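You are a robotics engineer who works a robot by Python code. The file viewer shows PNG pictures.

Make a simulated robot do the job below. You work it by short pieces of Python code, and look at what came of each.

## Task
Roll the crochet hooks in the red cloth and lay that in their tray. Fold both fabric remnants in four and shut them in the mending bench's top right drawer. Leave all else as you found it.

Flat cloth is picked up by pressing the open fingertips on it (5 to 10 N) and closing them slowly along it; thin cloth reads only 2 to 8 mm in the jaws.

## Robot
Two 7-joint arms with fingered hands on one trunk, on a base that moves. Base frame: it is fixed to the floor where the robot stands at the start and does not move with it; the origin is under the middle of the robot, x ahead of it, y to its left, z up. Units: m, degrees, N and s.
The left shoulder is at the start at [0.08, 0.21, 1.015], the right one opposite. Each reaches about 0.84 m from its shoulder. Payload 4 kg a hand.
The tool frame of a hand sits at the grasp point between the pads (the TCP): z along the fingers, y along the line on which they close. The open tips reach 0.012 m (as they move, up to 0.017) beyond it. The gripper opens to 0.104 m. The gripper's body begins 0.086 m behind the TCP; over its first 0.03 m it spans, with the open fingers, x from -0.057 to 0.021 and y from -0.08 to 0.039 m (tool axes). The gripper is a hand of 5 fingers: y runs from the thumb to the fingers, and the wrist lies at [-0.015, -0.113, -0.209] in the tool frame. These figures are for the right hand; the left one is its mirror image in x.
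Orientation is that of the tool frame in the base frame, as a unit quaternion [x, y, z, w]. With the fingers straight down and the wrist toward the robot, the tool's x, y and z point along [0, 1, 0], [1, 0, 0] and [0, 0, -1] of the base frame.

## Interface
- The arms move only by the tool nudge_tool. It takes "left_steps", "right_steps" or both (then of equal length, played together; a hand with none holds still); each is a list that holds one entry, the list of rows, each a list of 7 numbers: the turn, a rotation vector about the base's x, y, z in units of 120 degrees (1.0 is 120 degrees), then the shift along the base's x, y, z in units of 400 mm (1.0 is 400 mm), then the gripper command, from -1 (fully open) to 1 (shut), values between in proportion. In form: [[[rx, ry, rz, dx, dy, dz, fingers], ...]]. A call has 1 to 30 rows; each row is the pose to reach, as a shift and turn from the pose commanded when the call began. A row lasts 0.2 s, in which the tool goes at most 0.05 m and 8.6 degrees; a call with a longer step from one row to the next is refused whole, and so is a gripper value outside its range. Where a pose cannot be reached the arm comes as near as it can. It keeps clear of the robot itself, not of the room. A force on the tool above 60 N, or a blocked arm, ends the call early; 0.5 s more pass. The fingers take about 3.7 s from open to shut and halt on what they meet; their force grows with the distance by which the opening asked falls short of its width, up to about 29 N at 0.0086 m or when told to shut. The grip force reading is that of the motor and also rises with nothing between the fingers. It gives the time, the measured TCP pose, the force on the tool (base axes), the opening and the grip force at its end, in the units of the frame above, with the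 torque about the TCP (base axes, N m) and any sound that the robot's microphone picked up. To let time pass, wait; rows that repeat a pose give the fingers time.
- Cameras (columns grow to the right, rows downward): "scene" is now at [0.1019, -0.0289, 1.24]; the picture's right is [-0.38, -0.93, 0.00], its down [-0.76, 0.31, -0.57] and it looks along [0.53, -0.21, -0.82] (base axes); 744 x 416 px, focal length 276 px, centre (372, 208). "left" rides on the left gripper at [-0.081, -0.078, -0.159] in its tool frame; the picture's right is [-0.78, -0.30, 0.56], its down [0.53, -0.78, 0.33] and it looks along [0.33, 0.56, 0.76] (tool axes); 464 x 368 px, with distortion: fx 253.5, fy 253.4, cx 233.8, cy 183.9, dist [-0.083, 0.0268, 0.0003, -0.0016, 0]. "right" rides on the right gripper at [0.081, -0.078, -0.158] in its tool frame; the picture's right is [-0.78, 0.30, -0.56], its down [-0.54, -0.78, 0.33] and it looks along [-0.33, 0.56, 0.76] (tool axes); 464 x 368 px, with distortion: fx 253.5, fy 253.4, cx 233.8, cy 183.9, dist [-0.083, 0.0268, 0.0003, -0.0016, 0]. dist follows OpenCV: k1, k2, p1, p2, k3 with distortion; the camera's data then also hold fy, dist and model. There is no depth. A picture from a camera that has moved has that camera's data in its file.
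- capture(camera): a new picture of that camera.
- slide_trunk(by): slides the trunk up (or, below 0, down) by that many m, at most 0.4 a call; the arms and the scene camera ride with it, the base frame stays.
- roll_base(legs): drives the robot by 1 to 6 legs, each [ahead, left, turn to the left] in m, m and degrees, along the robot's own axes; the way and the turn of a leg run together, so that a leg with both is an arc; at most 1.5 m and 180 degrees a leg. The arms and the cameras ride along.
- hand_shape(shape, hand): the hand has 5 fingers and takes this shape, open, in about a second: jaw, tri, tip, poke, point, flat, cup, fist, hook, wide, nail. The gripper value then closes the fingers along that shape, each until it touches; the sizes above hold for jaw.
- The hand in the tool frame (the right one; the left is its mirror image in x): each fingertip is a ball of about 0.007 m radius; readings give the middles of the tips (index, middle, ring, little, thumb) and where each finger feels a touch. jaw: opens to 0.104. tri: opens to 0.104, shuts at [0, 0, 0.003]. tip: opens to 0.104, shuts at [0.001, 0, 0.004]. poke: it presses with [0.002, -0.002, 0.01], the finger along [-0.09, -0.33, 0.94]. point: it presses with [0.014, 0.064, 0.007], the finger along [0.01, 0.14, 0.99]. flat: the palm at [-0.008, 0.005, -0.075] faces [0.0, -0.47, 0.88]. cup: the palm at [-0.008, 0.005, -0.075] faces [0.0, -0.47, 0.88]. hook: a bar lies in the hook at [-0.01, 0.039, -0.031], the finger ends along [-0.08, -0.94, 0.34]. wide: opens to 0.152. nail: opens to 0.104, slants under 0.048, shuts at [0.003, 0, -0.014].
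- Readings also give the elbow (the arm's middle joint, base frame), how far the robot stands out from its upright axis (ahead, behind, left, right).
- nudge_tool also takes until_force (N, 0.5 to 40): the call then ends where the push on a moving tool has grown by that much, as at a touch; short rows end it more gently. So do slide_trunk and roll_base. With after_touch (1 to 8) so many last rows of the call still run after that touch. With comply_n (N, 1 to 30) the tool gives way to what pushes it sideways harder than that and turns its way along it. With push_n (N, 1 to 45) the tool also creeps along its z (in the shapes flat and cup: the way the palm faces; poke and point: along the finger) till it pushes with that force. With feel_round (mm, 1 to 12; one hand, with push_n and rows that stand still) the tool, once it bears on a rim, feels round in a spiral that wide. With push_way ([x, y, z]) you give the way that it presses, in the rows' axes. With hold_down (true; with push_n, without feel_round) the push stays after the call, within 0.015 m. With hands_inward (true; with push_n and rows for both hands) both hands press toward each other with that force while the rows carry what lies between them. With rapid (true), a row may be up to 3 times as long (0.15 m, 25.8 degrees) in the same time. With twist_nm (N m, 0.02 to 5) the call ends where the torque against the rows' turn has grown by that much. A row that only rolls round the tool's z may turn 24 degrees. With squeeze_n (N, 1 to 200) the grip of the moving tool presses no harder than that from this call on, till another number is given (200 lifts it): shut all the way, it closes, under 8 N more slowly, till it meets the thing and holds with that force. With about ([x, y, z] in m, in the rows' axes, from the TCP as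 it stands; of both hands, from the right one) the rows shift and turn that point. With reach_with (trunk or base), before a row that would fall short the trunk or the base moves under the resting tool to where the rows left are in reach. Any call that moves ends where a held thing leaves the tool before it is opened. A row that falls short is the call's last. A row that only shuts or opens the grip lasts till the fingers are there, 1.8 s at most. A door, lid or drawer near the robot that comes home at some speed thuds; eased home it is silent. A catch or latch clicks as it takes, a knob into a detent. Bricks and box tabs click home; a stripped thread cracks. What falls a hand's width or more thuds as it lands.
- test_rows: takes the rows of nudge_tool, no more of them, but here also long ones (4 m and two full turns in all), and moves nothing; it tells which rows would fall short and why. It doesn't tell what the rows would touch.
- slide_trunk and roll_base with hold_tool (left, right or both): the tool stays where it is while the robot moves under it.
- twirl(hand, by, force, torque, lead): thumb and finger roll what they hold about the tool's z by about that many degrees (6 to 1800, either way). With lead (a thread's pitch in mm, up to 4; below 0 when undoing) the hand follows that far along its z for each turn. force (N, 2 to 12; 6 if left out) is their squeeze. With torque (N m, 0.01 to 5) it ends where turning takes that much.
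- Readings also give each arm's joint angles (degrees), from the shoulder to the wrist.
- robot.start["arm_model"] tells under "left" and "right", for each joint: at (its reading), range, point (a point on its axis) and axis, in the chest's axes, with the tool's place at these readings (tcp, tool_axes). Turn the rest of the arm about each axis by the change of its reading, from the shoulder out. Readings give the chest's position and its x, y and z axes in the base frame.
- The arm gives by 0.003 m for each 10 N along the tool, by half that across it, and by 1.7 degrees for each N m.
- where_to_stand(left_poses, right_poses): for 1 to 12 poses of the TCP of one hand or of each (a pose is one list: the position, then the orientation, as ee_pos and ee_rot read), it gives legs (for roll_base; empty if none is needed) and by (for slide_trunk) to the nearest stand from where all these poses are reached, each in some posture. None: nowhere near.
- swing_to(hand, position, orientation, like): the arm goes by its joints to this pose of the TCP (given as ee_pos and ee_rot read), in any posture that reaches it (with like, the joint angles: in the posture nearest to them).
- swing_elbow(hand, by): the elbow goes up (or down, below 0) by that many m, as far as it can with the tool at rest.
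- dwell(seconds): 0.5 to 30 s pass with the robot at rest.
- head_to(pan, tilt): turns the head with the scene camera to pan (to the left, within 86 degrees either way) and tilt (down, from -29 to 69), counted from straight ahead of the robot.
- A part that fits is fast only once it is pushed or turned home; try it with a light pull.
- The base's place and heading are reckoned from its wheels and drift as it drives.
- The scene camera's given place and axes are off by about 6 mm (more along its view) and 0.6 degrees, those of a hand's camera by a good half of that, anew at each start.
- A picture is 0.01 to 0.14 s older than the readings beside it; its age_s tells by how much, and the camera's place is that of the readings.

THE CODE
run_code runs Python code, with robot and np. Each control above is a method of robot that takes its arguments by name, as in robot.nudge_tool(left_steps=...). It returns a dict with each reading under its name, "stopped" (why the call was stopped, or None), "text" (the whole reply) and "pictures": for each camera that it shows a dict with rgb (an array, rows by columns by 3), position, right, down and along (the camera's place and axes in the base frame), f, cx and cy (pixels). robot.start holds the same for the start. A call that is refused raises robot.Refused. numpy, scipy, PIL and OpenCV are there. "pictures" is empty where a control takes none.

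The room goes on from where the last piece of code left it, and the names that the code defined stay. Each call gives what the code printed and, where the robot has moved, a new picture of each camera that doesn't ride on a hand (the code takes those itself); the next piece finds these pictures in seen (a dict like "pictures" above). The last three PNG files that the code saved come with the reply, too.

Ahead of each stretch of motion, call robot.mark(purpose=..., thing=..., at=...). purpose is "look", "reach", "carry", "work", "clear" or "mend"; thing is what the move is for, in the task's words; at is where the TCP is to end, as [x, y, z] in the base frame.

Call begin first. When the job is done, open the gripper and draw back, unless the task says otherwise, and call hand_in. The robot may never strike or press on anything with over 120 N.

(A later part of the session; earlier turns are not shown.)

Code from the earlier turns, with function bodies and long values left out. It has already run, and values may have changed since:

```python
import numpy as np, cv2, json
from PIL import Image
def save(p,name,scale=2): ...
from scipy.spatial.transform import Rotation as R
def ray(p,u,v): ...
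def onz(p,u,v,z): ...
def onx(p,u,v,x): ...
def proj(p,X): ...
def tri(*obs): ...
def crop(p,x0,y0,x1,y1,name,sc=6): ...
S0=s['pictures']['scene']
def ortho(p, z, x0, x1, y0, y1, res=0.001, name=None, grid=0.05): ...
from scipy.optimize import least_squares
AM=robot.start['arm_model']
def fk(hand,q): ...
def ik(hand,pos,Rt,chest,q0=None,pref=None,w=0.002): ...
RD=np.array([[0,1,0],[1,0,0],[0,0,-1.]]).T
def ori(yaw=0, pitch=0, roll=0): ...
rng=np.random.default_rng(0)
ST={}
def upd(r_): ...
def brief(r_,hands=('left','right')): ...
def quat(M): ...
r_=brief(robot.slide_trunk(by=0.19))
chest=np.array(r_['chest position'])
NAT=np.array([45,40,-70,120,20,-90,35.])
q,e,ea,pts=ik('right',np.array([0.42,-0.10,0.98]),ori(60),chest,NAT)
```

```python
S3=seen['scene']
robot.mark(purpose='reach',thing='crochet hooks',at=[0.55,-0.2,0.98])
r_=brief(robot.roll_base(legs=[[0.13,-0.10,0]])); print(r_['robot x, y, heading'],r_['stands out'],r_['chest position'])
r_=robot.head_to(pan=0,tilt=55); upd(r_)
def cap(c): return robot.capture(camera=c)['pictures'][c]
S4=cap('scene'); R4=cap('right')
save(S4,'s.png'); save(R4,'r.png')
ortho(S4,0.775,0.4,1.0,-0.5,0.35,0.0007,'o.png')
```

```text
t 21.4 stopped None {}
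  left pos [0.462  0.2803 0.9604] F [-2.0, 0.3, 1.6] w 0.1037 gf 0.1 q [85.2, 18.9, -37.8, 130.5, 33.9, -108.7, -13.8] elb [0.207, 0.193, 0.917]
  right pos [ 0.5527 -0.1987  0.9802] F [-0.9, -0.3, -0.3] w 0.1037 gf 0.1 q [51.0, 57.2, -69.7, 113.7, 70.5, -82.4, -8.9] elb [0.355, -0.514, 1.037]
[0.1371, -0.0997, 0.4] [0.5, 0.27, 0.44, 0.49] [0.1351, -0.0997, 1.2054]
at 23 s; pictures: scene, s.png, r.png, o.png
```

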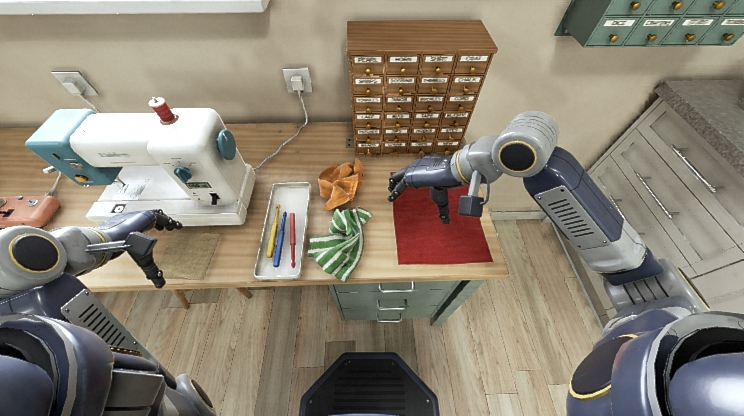

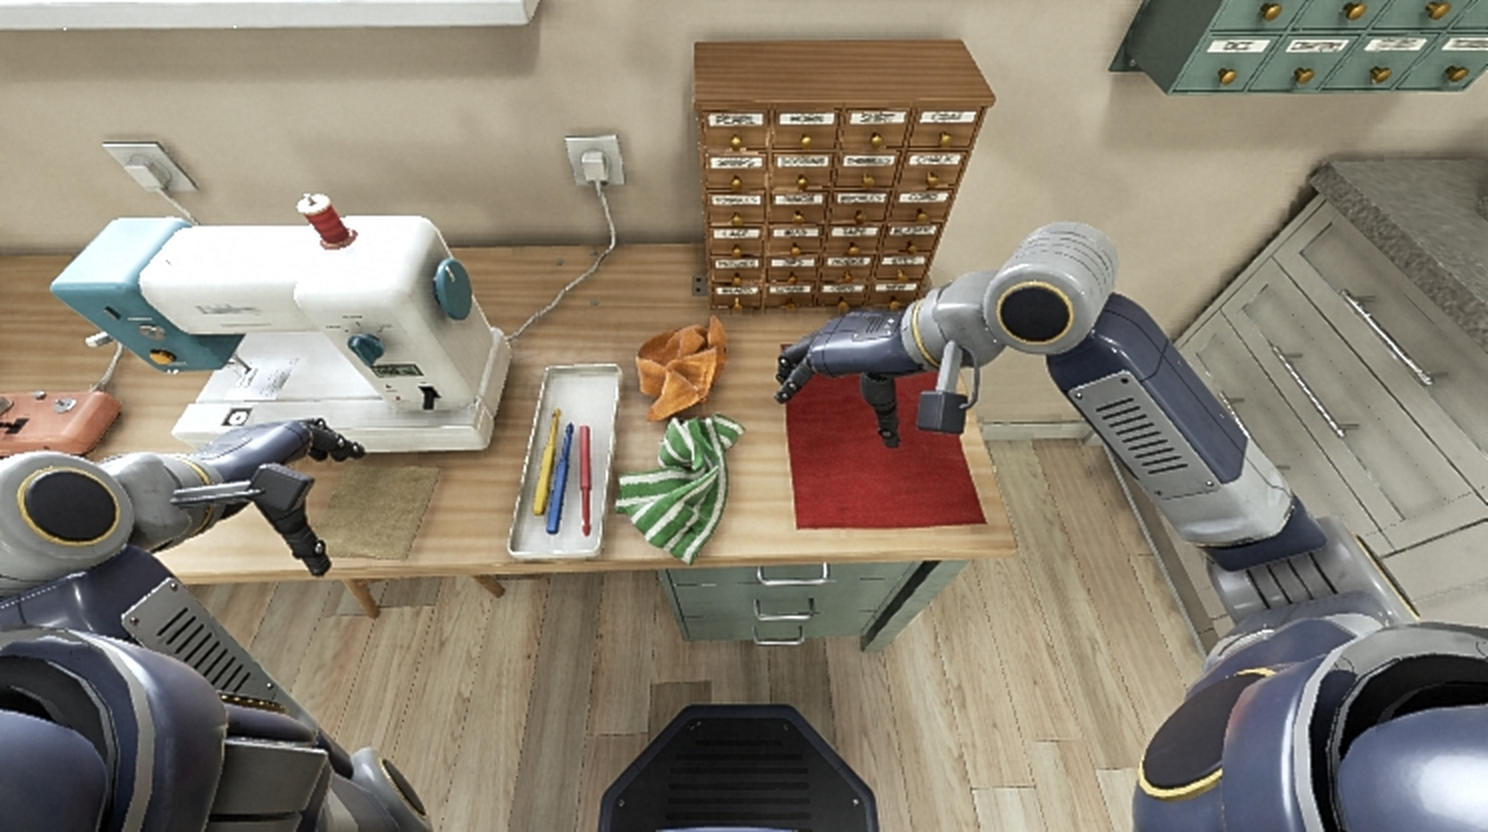

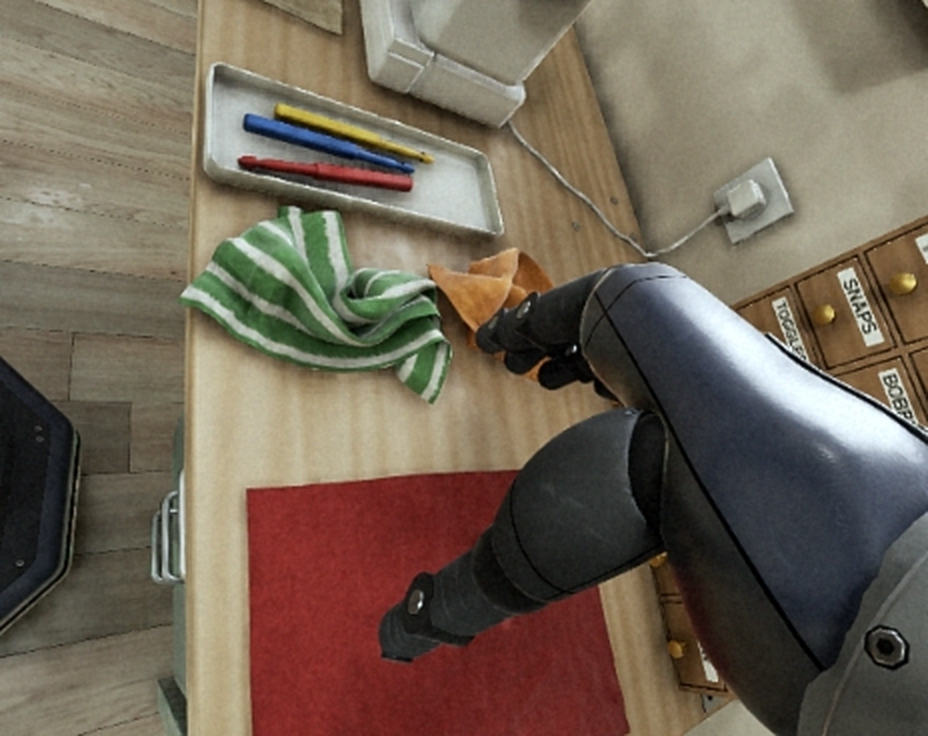

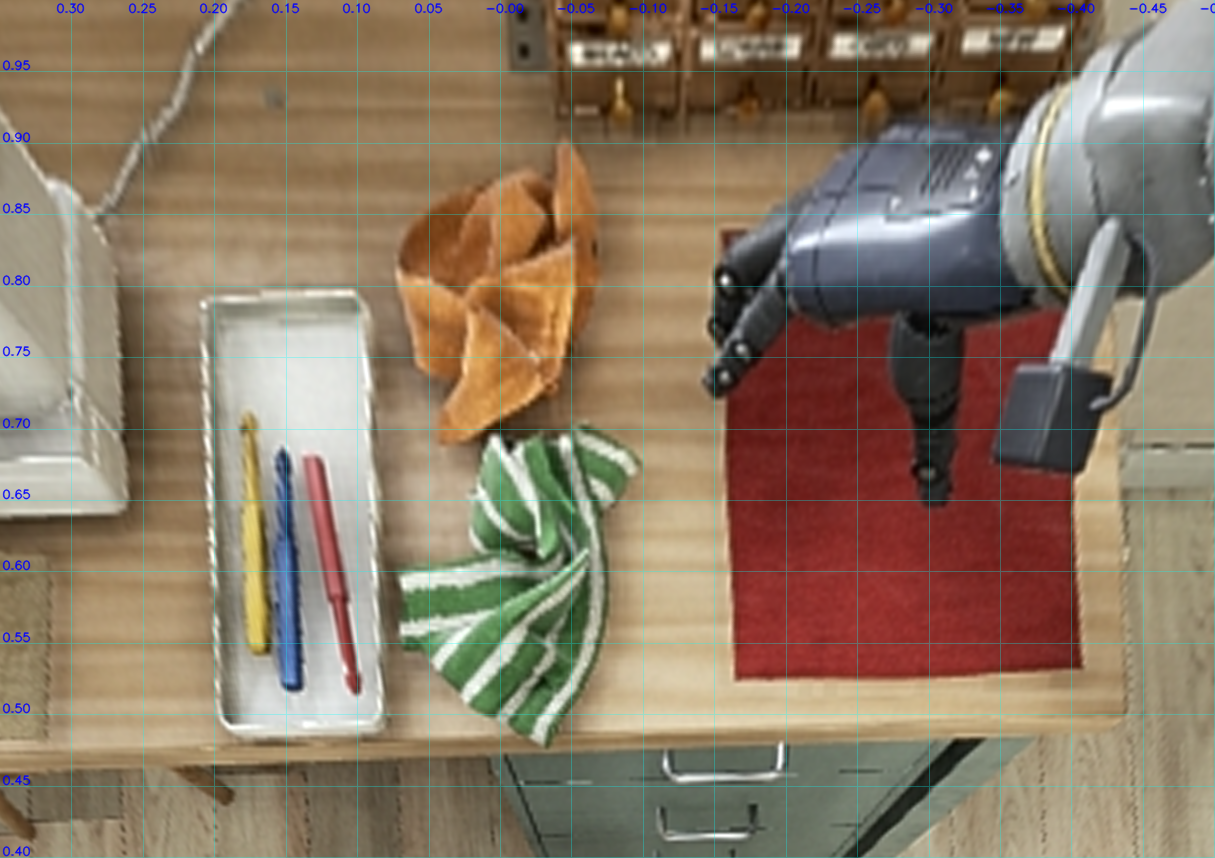

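```python
pts={'red cloth NL':((398.7,264.2),(123.5,244.5)),
'red hook tip':((293,268),(119,80.5)),'red hook end':((292.7,213),(206,92)),
'blue end':((276,266.5),(122,61)),'blue tip':((285,211.5),(207.5,85)),
'yel end':((269.5,257.5),(138,55.5)),'yel tip':((278.5,204.5),(217,80.5)),
'green near':((345,281.5),(89.5,149.5)),'green far':((372.5,215),(216,202)),'orange corner':((324,210),(213.5,132))}
for k,(a,b) in pts.items(): print(k,tri((S4,*a),(R4,*b)))
crop(R4,80,20,270,215,'c.png',5)
crop(S4,240,150,400,290,'c2.png',7)
```

```text
red cloth NL (array([ 0.5239, -0.1719,  0.7628]), [0.006692636655659629, 0.006692636655659597])
red hook tip (array([0.5106, 0.0999, 0.7694]), [0.004526003387888127, 0.004526003387888006])
red hook end (array([0.6813, 0.1309, 0.7681]), [0.0022388010337559545, 0.002238801033755936])
blue end (array([0.5137, 0.1432, 0.7713]), [0.004439937622596328, 0.004439937622596376])
blue tip (array([0.6897, 0.1559, 0.7637]), [0.0020240971819457114, 0.002024097181945707])
yel end (array([0.5395, 0.1655, 0.7726]), [0.0026923761547379874, 0.0026923761547377042])
yel tip (array([0.718 , 0.1814, 0.7604]), [0.0012480263631398346, 0.0012480263631397264])
green near (array([ 0.475 , -0.0357,  0.7684]), [0.006449829352276362, 0.0064498293522763294])
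green far (array([ 0.6973, -0.0997,  0.734 ]), [0.0024555051931021373, 0.002455505193102458])
orange corner (array([0.6978, 0.0437, 0.7566]), [0.00398265022242681, 0.003982650222426665])
at 23 s; pictures: c.png, c2.png
```

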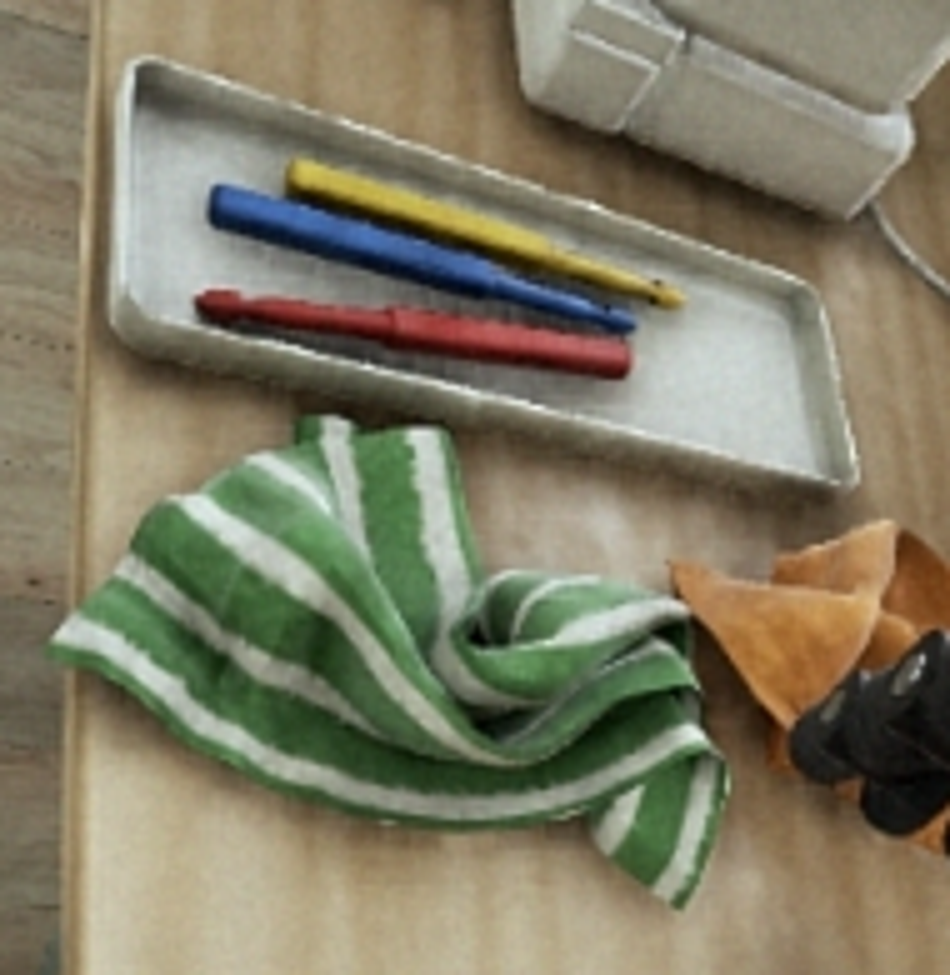

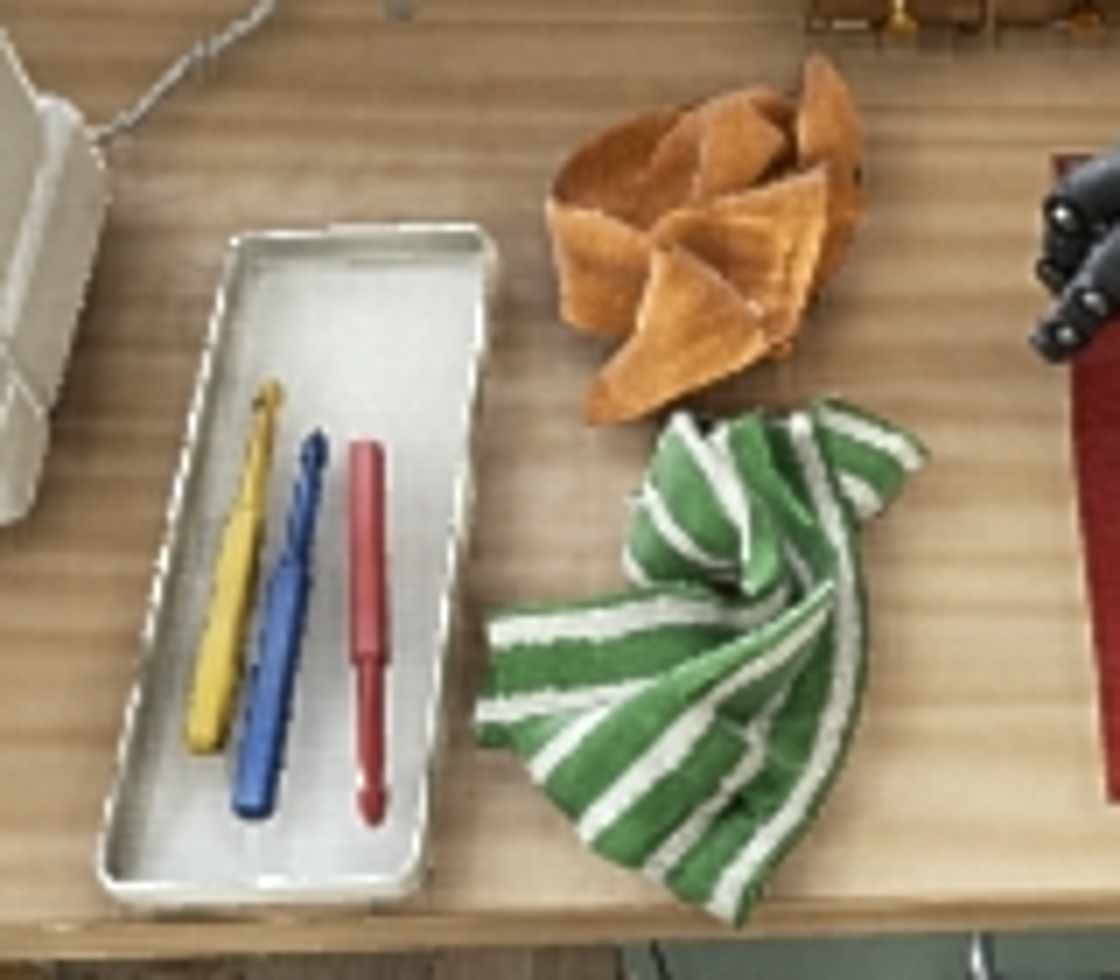

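```python
from scipy.spatial.transform import Slerp
GR={'left':-1.0,'right':-1.0}
def gv(w,full=0.104): return float(np.clip(1-2*w/full,-1,1))
def pose(hand): return np.array(ST[hand+'_ee_pos'],float),R.from_quat(ST[hand+'_ee_rot']).as_matrix()
def _norm(hand,wps):
    p,M=pose(hand); g=GR[hand]; out=[(p,M,g)]
    for w in wps:
        w=list(w)+[None]*(3-len(w))
        p=np.array(w[0],float) if w[0] is not None else p
        M=w[1] if w[1] is not None else M
        g=w[2] if w[2] is not None else g
        out.append((p,M,g))
    return out
def build(W,v=0.035,av=7.0,ease=True,minrows=1,smooth=True):
    # W: hand -> list of (pos,R,grip); same number of waypoints for both hands
    N={h_:_norm(h_,w) for h_,w in W.items()}
    n=len(next(iter(N.values())))-1
    vs=v if hasattr(v,'__len__') else [v]*n
    dur=[]
    for i in range(n):
        d=0.3
        for h_,w in N.items():
            d=max(d,np.linalg.norm(w[i+1][0]-w[i][0])/vs[i],np.degrees(R.from_matrix(w[i+1][1]@w[i][1].T).magnitude())/av)
        dur.append(d)
    T=np.r_[0,np.cumsum(dur)]
    k=max(minrows,int(np.ceil(T[-1]))+(2 if ease and T[-1]>2 else 0))
    wts=np.ones(k)
    if ease and k>=5: wts[0]=wts[-1]=0.35; wts[1]=wts[-2]=0.75
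    ts=np.cumsum(wts)/wts.sum()*T[-1]; ts[-1]=T[-1]
    out={}
    for h_,w in N.items():
        P=np.array([a[0] for a in w]); sl=Slerp(T,R.from_matrix(np.array([a[1] for a in w]))); G=np.array([a[2] for a in w])
        if smooth and n>1:
            from scipy.interpolate import PchipInterpolator
            PP=PchipInterpolator(T,P)(ts)
        else: PP=np.stack([np.interp(ts,T,P[:,j]) for j in range(3)],1)
        rows=[]
        for t,pp in zip(ts,PP):
            rv=(sl(min(t,T[-1]))*R.from_matrix(w[0][1]).inv()).as_rotvec()
            rows.append([*(np.degrees(rv)/120),*((pp-P[0])/0.4),float(np.interp(t,T,G))])
        out[h_]=rows
    return out
def okrows(rows):
    a=np.vstack([np.zeros(7),rows]); d=np.linalg.norm(np.diff(a[:,3:6],axis=0),axis=1).max()*0.4
    rr=R.from_rotvec(np.radians(a[:,:3]*120)); an=np.degrees((rr[1:]*rr[:-1].inv()).magnitude()).max()
    return d<=0.0495 and an<=8.5
def go(left=None,right=None,v=0.035,av=7.0,ease=True,minrows=1,hold=0,test=False,smooth=True,quiet=False,**kw):
    W={}
    if left is not None: W['left']=left
    if right is not None: W['right']=right
    f=1.0
    while True:
        rows=build(W,np.array(v)*f if hasattr(v,'__len__') else v*f,av*f,ease,minrows,smooth)
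        if all(okrows(r_) for r_ in rows.values()): break
        f*=0.93
    for h_ in rows: rows[h_]+= [rows[h_][-1]]*hold
    n=len(next(iter(rows.values())))
    assert n<=30,n
    args={h_+'_steps':[[[float(x) for x in r_] for r_ in rows[h_]]] for h_ in rows}
    if test:
        t=robot.test_rows(**args); print(t['text']); return t
    res=robot.nudge_tool(**args,**kw)
    for h_ in rows: GR[h_]=rows[h_][-1][6]
    if quiet: upd(res)
    else: brief(res,tuple(rows))
    return res
def shape(sh,hand):
    r_=robot.hand_shape(shape=sh,hand=hand); GR[hand]=-1.0; upd(r_); return r_
robot.mark(purpose='reach',thing='red crochet hook',at=[0.615,0.119,0.77])
shape('nail','right')
wp=[([0.59,0.03,0.93],ori(90),gv(0.05)),([0.615,0.119,0.84],ori(100),gv(0.028))]
go(right=wp,test=True)
r_=go(right=wp); print(r_['text']); print(list(r_['pictures']))
R5=cap('right'); save(R5,'r.png')
```

```text
every row is in reach
right fingertips at the last pose, as now bent (base frame): [[0.604, 0.176, 0.837], [0.624, 0.118, 0.885], [0.641, 0.116, 0.891], [0.653, 0.117, 0.896], [0.625, 0.061, 0.838]]
t 26.8 stopped None {}
  right pos [0.6156 0.1196 0.8398] F [-0.5, -1.4, -1.8] w 0.0286 gf 0.1 q [-20.0, 65.0, -62.6, 35.0, 85.2, -61.2, -58.9] elb [0.471, -0.234, 1.07]
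  extra {"right joints allow a turn about the tool's z of": [140.0, -20.0]}
clock: 26.8
left_ee_pos: [0.462, 0.2809, 0.9601]
left_ee_rot: [0.642, 0.767, -0.001, -0.001]
left_contact_force: [-0.5, 0.2, 0.8]
left_ft_torque: [-0.14, 0.12, 0.03]
left_gripper_width: 0.1037
left_finger_force: 0.1
left_shape: jaw
left_fingertips: [[-0.0065, 0.0578, 0.0034], [0.0109, 0.0585, 0.0043], [0.0283, 0.0602, -0.0001], [0.0432, 0.0576, -0.0189], [0.0007, -0.0593, 0.002]]
left_joint angles: [85.2, 18.9, -37.8, 130.6, 33.9, -108.7, -13.8]
left_elbow: [0.207, 0.193, 0.916]
right_ee_pos: [0.6156, 0.1196, 0.8398]
right_ee_rot: [-0.086, 0.996, 0.001, 0.001]
right_contact_force: [-0.5, -1.4, -1.8]
right_ft_torque: [0.11, 0.1, 0.02]
right_gripper_width: 0.0286
right_finger_force: 0.1
right_shape: nail
right_fingertips: [[0.0023, 0.0191, -0.0144], [-0.0088, -0.0043, -0.0478], [-0.0247, -0.0069, -0.0569], [-0.036, -0.0084, -0.0618], [0.0024, -0.0237, -0.0162]]
right_joint angles: [-20.0, 65.0, -62.6, 35.0, 85.2, -61.2, -58.9]
right_elbow: [0.471, -0.234, 1.07]
right joints allow a turn about the tool's z of: [140.0, -20.0]
trunk travel left (down, up): [-0.581, 0.259]
robot x, y, heading: [0.1371, -0.0997, 0.4]
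stands out: [0.57, 0.27, 0.44, 0.29]
chest position: [0.1355, -0.0984, 1.2053]
chest axes: [[1.0, 0.0022, -0.0022], [-0.0022, 1.0, -0.0011], [0.0022, 0.0011, 1.0]]
head pan, tilt: [0.0, 55.1]
[]
at 27 s; pictures: scene, r.png
```

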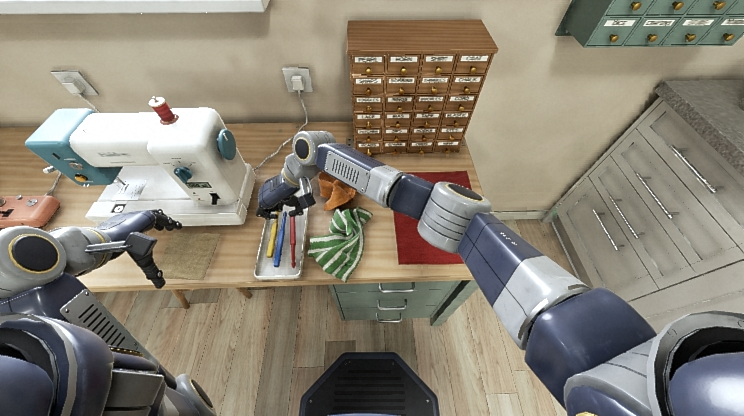

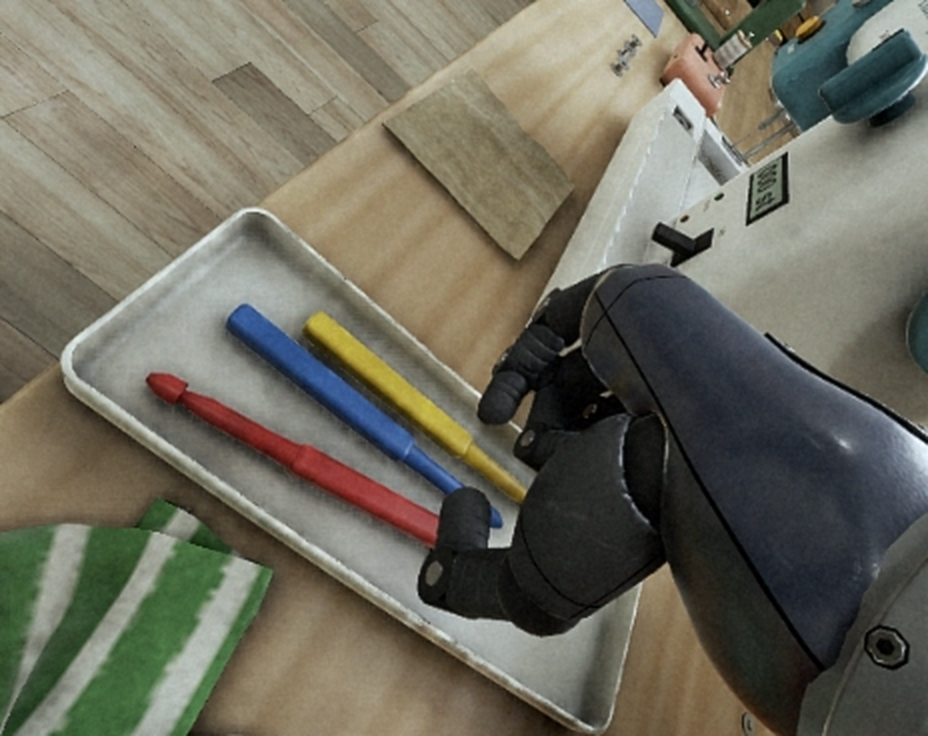

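```python
crop(R5,20,90,320,368,'c.png',4)
pts={'red tip':((119,80.5),(73.5,189)),'red neck':((158.5,85),(151,229)),
'blue end':((122,61),(118,158.5)),'blue neck':((178,76),(203,225)),'blue tip':((207.5,85),(251,263)),
'yel end':((138,55.5),(156,161)),'yel neck':((189,71),(233,224)),
'burlap corner':((171,16.5),(259,129.5)),'tray NL rim':((108,32),(125,105)),'tray NR rim':((104,86),(32,180)),'tray FR rim':((250.5,117),(300,365)),
'green corner':((165.5,105),(136,285))}
for k,(a,b) in pts.items(): print(k,tri((R4,*a),(R5,*b)))
ortho(R5,0.768,0.46,0.82,0.03,0.25,0.0004,'o.png',grid=0.02)
```

```text
red tip (array([0.5057, 0.0906, 0.7759]), [0.0003948250471255658, 0.00039482504712558036])
red neck (array([0.5742, 0.1049, 0.7754]), [0.0006260546631600698, 0.0006260546631601487])
blue end (array([0.5102, 0.1385, 0.7718]), [0.0008064654454029794, 0.0008064654454029466])
blue neck (array([0.6125, 0.1394, 0.7775]), [0.00010349558329097284, 0.0001034955832909674])
blue tip (array([0.6792, 0.1412, 0.7772]), [0.0006100684737691946, 0.0006100684737692286])
yel end (array([0.5368, 0.1616, 0.774 ]), [0.0003300863873827659, 0.00033008638738270127])
yel neck (array([0.6399, 0.1646, 0.7751]), [0.0009251246307908889, 0.0009251246307908725])
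burlap corner (array([0.6071, 0.3122, 0.7717]), [0.00023150161112658508, 0.0002315016111267112])
tray NL rim (array([0.4817, 0.1749, 0.7908]), [0.0002601517294164071, 0.00026015172941644914])
tray NR rim (array([0.4821, 0.0759, 0.773 ]), [0.0019328131126688391, 0.0019328131126688855])
tray FR rim (array([0.7764, 0.0824, 0.7855]), [0.0009359294708361604, 0.0009359294708362161])
green corner (array([0.5885, 0.0615, 0.7781]), [0.004074627639790142, 0.004074627639790084])
at 27 s; pictures: c.png, o.png
```

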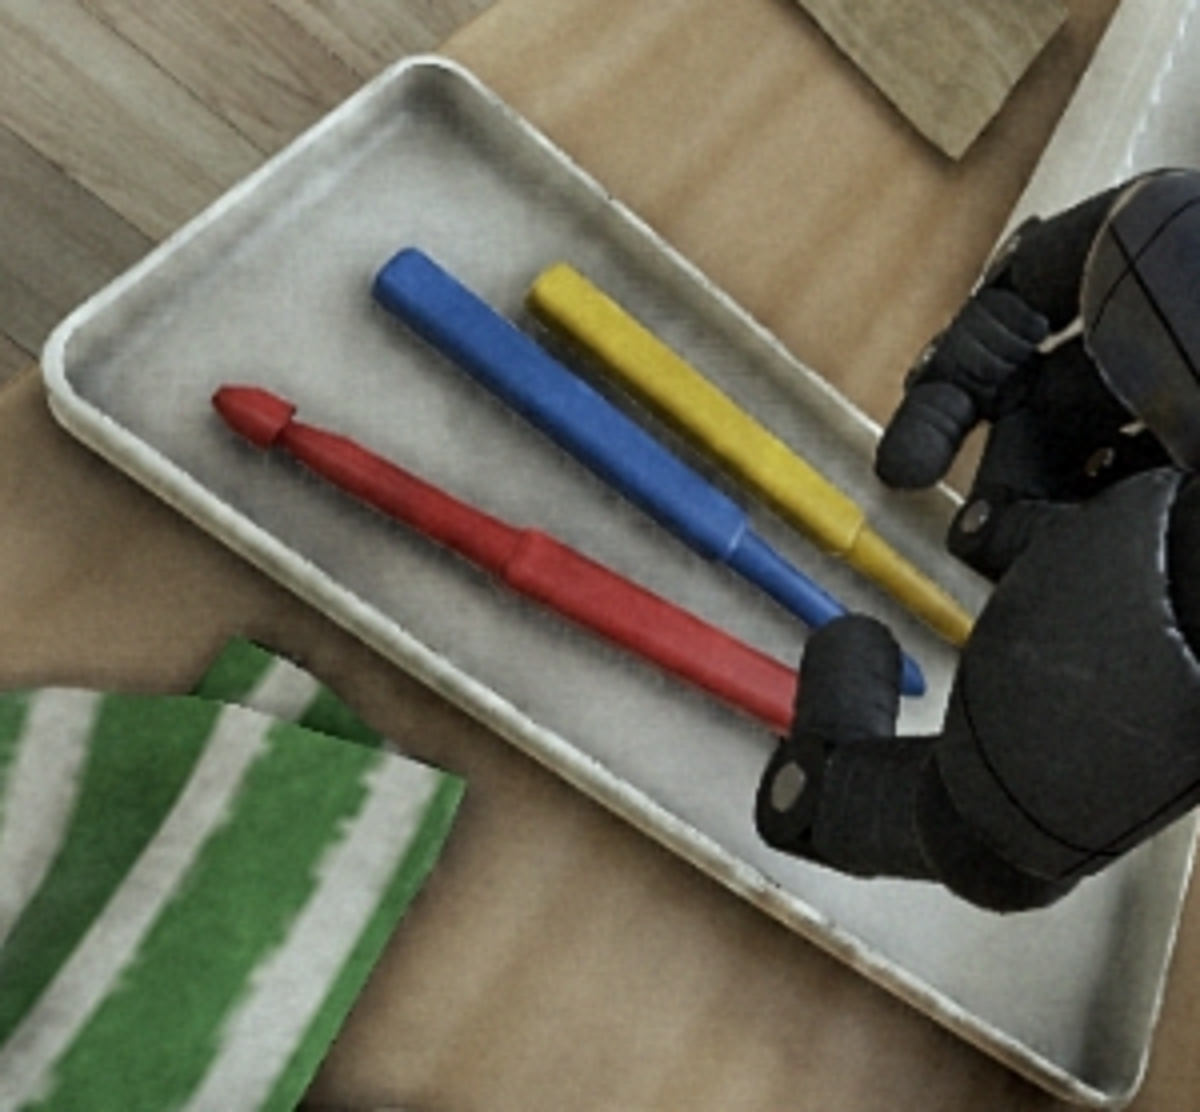

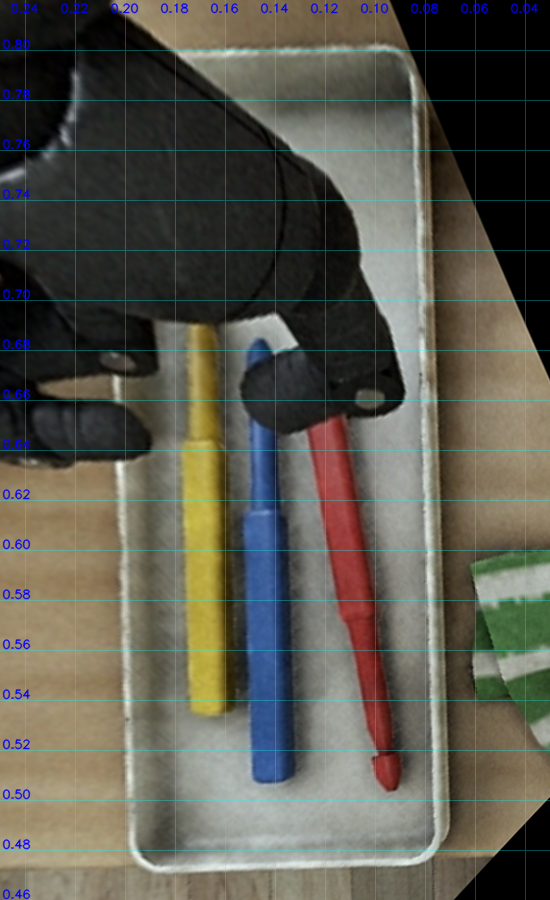

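```python
r_=shape('tip','right'); print(r_['right_fingertips'])
go(right=[([0.603,0.110,0.776],ori(101),gv(0.021))],test=True)
go(right=[([0.585,0.163,0.776],ori(91),gv(0.021))],test=True)
r_=go(right=[([0.603,0.110,0.805],ori(101),gv(0.021))],minrows=10,hold=3); print(r_['right_fingertips'])
R6=cap('right'); save(R6,'r.png')
def tips(hand):
    p,M=pose(hand); return p+np.array(ST[hand+'_fingertips'])@M.T
def draw(p,pts,name,sc=2,col=(0,255,0)):
    im=cv2.resize(p['rgb'],None,fx=sc,fy=sc,interpolation=cv2.INTER_CUBIC)
    for u,v in proj(p,np.array(pts)): cv2.circle(im,(int((u+.5)*sc),int((v+.5)*sc)),3,col,1)
    Image.fromarray(im).save(name)
T=tips('right')[[0,4]]; T2=T.copy(); T2[:,2]=0.776
draw(R6,np.vstack([T,T2]),'r.png',3)
```

```text
[[0.0003, 0.0579, 0.0017], [-0.0087, -0.0043, -0.0469], [-0.0251, -0.0069, -0.0553], [-0.036, -0.0084, -0.0618], [0.0022, -0.0576, 0.0017]]
every row is in reach
right fingertips at the last pose, as now bent (base frame): [[0.592, 0.166, 0.774], [0.613, 0.107, 0.823], [0.629, 0.107, 0.831], [0.64, 0.108, 0.838], [0.614, 0.051, 0.775]]
every row is in reach
right fingertips at the last pose, as now bent (base frame): [[0.584, 0.22, 0.774], [0.594, 0.158, 0.823], [0.61, 0.155, 0.831], [0.621, 0.155, 0.838], [0.586, 0.103, 0.775]]
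t 31.7 stopped None {}
  right pos [0.603  0.1086 0.8057] F [0.4, -0.5, 0.0] w 0.0201 gf 0.0 q [-18.6, 60.7, -62.8, 36.7, 83.9, -59.3, -61.1] elb [0.462, -0.244, 1.05]
  extra {'left_mean force': [-0.37, 0.27, 0.81], 'right_mean force': [0.22, -0.8, 0.39], "right joints allow a turn about the tool's z of": [140.0, -20.0]}
[[-0.0001, 0.0169, 0.0034], [-0.0087, -0.0043, -0.0469], [-0.0251, -0.0069, -0.0553], [-0.036, -0.0084, -0.0618], [-0.0003, -0.0198, 0.0028]]
at 32 s; pictures: scene, r.png
```

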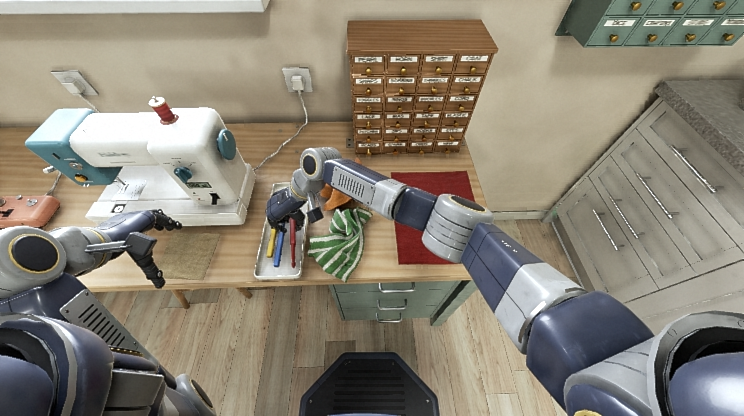

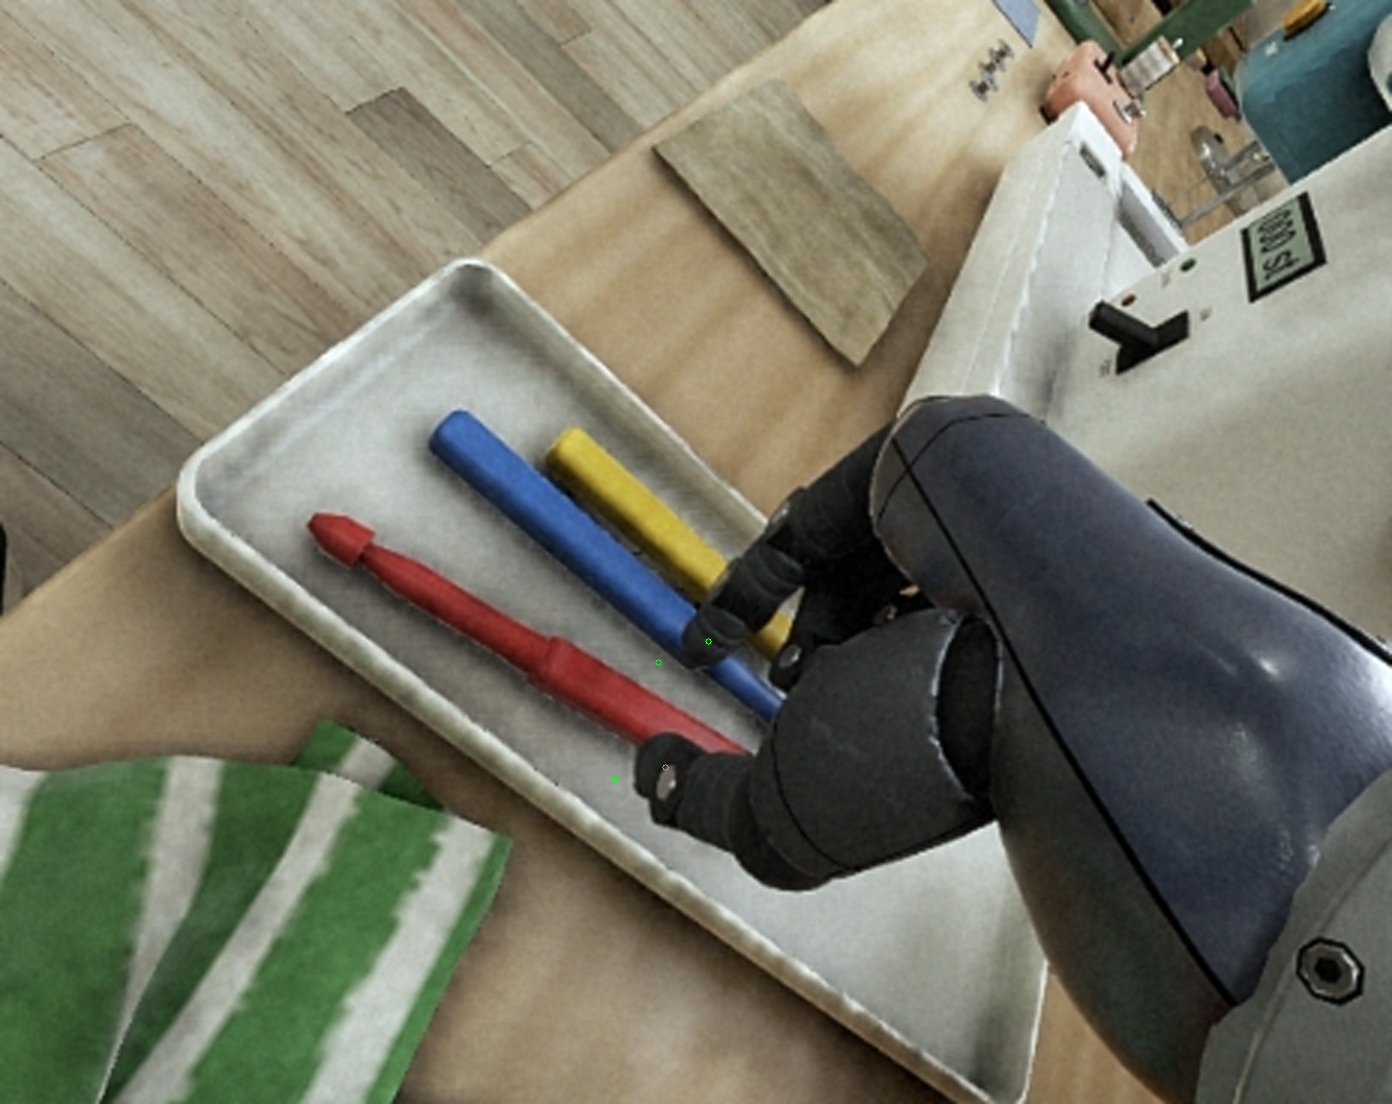

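```python
r_=go(right=[([0.603,0.1095,0.768],ori(101))],v=0.004,ease=False,until_force=5); print(r_['text'][:600])
print(tips('right')[[0,4]])
R7=cap('right'); save(R7,'r.png')
```

```text
t 34.2 stopped stopped in row 10 (right hand): the force on the tool changed by as much as was asked; the commanded pose now lies on the row's line, as far along as the tool got {}
  right pos [0.6032 0.1097 0.7761] F [0.5, -0.6, 0.3] w 0.0218 gf 0.0 q [-21.7, 59.8, -62.5, 29.8, 86.8, -56.8, -66.8] elb [0.456, -0.232, 1.046]
  extra {'right_touch': [[0.0038, 0.0187, 0.012], None, None, None, [0.0006, -0.0317, -0.0064]], "right joints allow a turn about the tool's z of": [140.0, -10.0], 'stopped in row 10 (right hand)': "the force on the tool changed by as much as was asked; the commanded pose now lies on the row's line, as far along as the tool got"}
clock: 34.2
left_ee_pos: [0.4621, 0.2814, 0.9599]
left_ee_rot: [0.642, 0.767, -0.001, -0.001]
left_contact_force: [-0.9, 0.6, -1.8]
left_ft_torque: [-0.09, -0.14, -0.03]
left_gripper_width: 0.1037
left_finger_force: 0.1
left_shape: jaw
left_fingertips: [[-0.0065, 0.0578, 0.0034], [0.0109, 0.0585, 0.0043], [0.0283, 0.0602, -0.0001], [0.0432, 0.0576, -0.0189], [0.0007, -0.0593, 0.002]]
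left_joint angles: [85.2, 18.9, -37.9, 130.6, 33.9, -108.7, -13.8]
left_elbow: [0.207, 0.193, 0.917]
right_ee_pos: [0.6032, 0.1097, 0.7761]
right_ee_rot: [-0.098, 0.995, -0.001, -0.001]
right_contact_force: [0.5, 
[[0.6    0.1263 0.7727]
 [0.6061 0.0916 0.7728]]
at 34 s; pictures: scene, r.png
```

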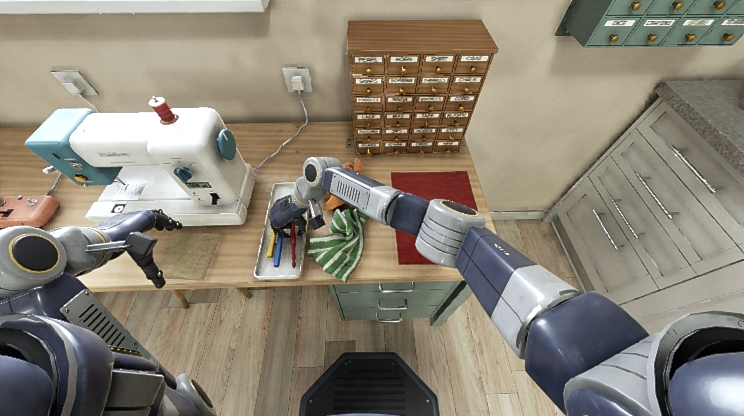

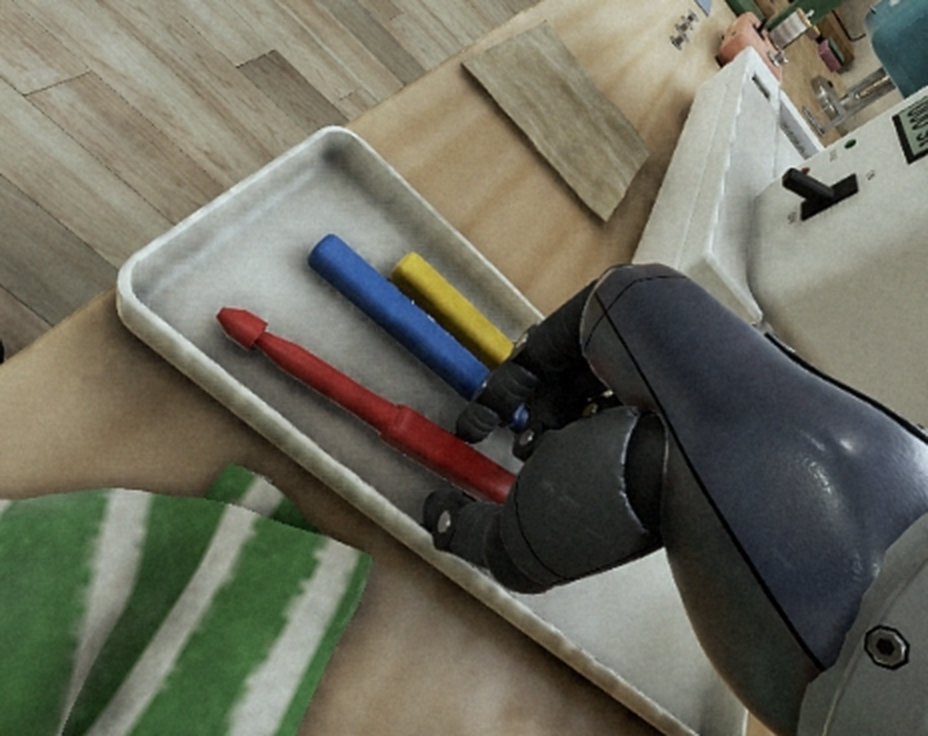

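```python
ZT=0.763
for p,c in [(S4,[(398.7,264.2),(493,261.5)]),(seen['scene'],[(391,172.5),(467.5,171)]),(R4,[(123.5,244.5)]),(S0,[(319.5,93),(394.5,74.5),(449,137)])]:
    for uv in c: print(onz(p,*uv,ZT+0.002))
robot.mark(purpose='carry',thing='red crochet hook',at=[0.65,-0.30,0.777])
r_=go(right=[([0.6032,0.1105,0.7765],None,1.0)],minrows=1,hold=3,squeeze_n=10); print(r_['right_fingertips'],r_.get('right_touch'))
r_=go(right=[([0.6032,0.112,0.80],None),([0.605,0.10,0.86],None)],v=[0.01,0.025])
R7=cap('right'); save(R7,'r.png')
```

```text
[ 0.5282 -0.1673  0.765 ]
[ 0.5364 -0.4122  0.765 ]
[ 0.8446 -0.1579  0.765 ]
[ 0.8522 -0.4066  0.765 ]
[ 0.5185 -0.177   0.765 ]
[ 0.8425 -0.1639  0.765 ]
[ 0.8496 -0.4093  0.765 ]
[ 0.5343 -0.4163  0.765 ]
t 36.1 stopped None {}
  right pos [0.6031 0.1104 0.7762] F [0.0, -1.0, -1.3] w 0.0116 gf 10.2 q [-21.9, 59.8, -62.4, 29.6, 86.8, -56.8, -66.9] elb [0.456, -0.231, 1.047]
  extra {'left_mean force': [-0.76, 0.43, -1.16], 'right_mean force': [0.09, -1.13, -1.14], 'right_touch': [[0.0011, 0.0069, 0.003], None, None, None, [0.0, -0.0065, 0.0025]], "right joints allow a turn about the tool's z of": [130.0, -10.0]}
[[0.0009, 0.0105, 0.0048], [-0.0086, -0.0034, -0.0572], [-0.0254, -0.0065, -0.0637], [-0.0369, -0.006, -0.0685], [-0.0006, -0.0113, 0.0027]] [[0.0011, 0.0069, 0.003], None, None, None, [0.0, -0.0065, 0.0025]]
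t 38.0 stopped None {}
  right pos [0.605  0.0994 0.8597] F [0.5, -1.1, -2.1] w 0.0116 gf 10.0 q [-13.8, 64.4, -64.9, 45.3, 84.1, -64.2, -54.4] elb [0.477, -0.263, 1.069]
  extra {'right_touch': [[0.0009, 0.0075, 0.0027], None, None, None, [0.0003, -0.0069, 0.0032]], "right joints allow a turn about the tool's z of": [150.0, -30.0]}
at 38 s; pictures: scene, r.png
```

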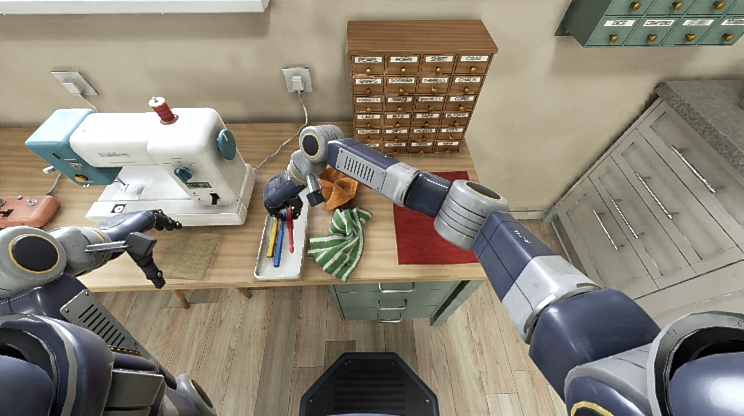

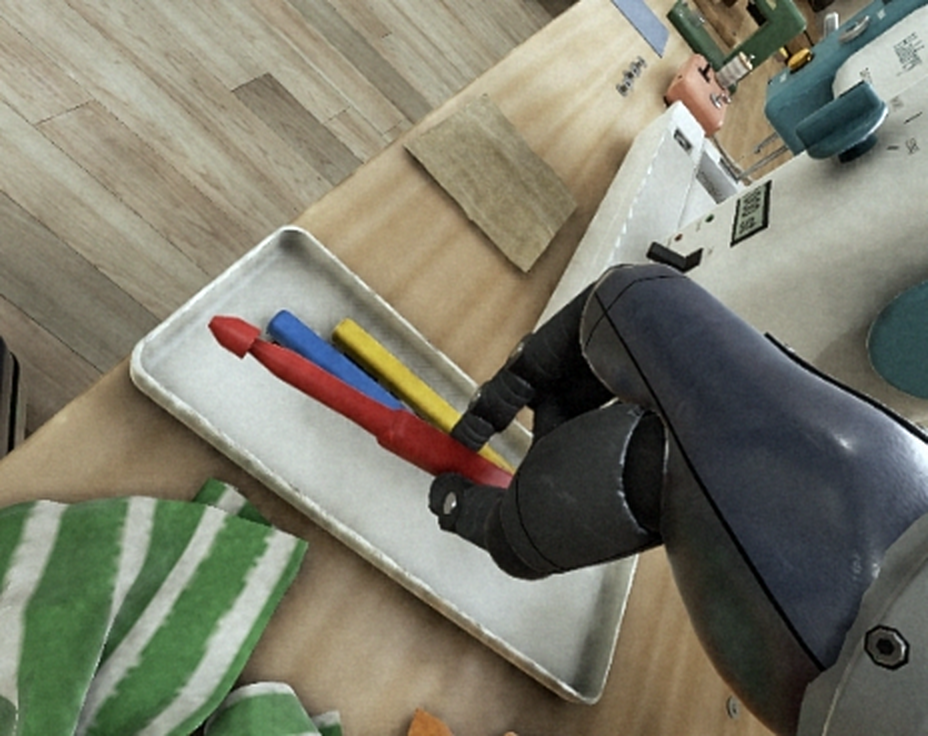

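```python
p,M=pose('right')
tp=onz(R7,105,161,p[2]-0.003); print('tip in tool',M.T@(tp-p))
print('blue end',onz(R7,139,160,0.772),'yel end',onz(R7,171,164,0.772))
r_=go(right=[([0.62,-0.10,0.89],ori(55)),([0.645,-0.28,0.84],ori(6)),([0.648,-0.305,0.795],ori(2))],v=[0.04,0.04,0.02])
R8=cap('right'); save(R8,'r.png'); ortho(R8,ZT+0.002,0.48,0.88,-0.46,-0.12,0.0005,'o.png',grid=0.02)
```

```text
tip in tool [ 0.1001 -0.0029  0.0032]
blue end [0.5111 0.1393 0.772 ] yel end [0.5377 0.1623 0.772 ]
t 42.8 stopped None {}
  right pos [ 0.6482 -0.3043  0.7956] F [-0.9, -1.1, 0.1] w 0.0112 gf 10.5 q [61.3, 31.3, -82.0, 94.4, 16.6, -63.9, 24.6] elb [0.27, -0.454, 0.948]
  extra {'right_touch': [[0.0014, 0.0068, 0.0036], None, None, None, [0.0001, -0.0069, 0.0029]], "right joints allow a turn about the tool's z of": [100.0, -180.0]}
at 43 s; pictures: scene, r.png, o.png
```

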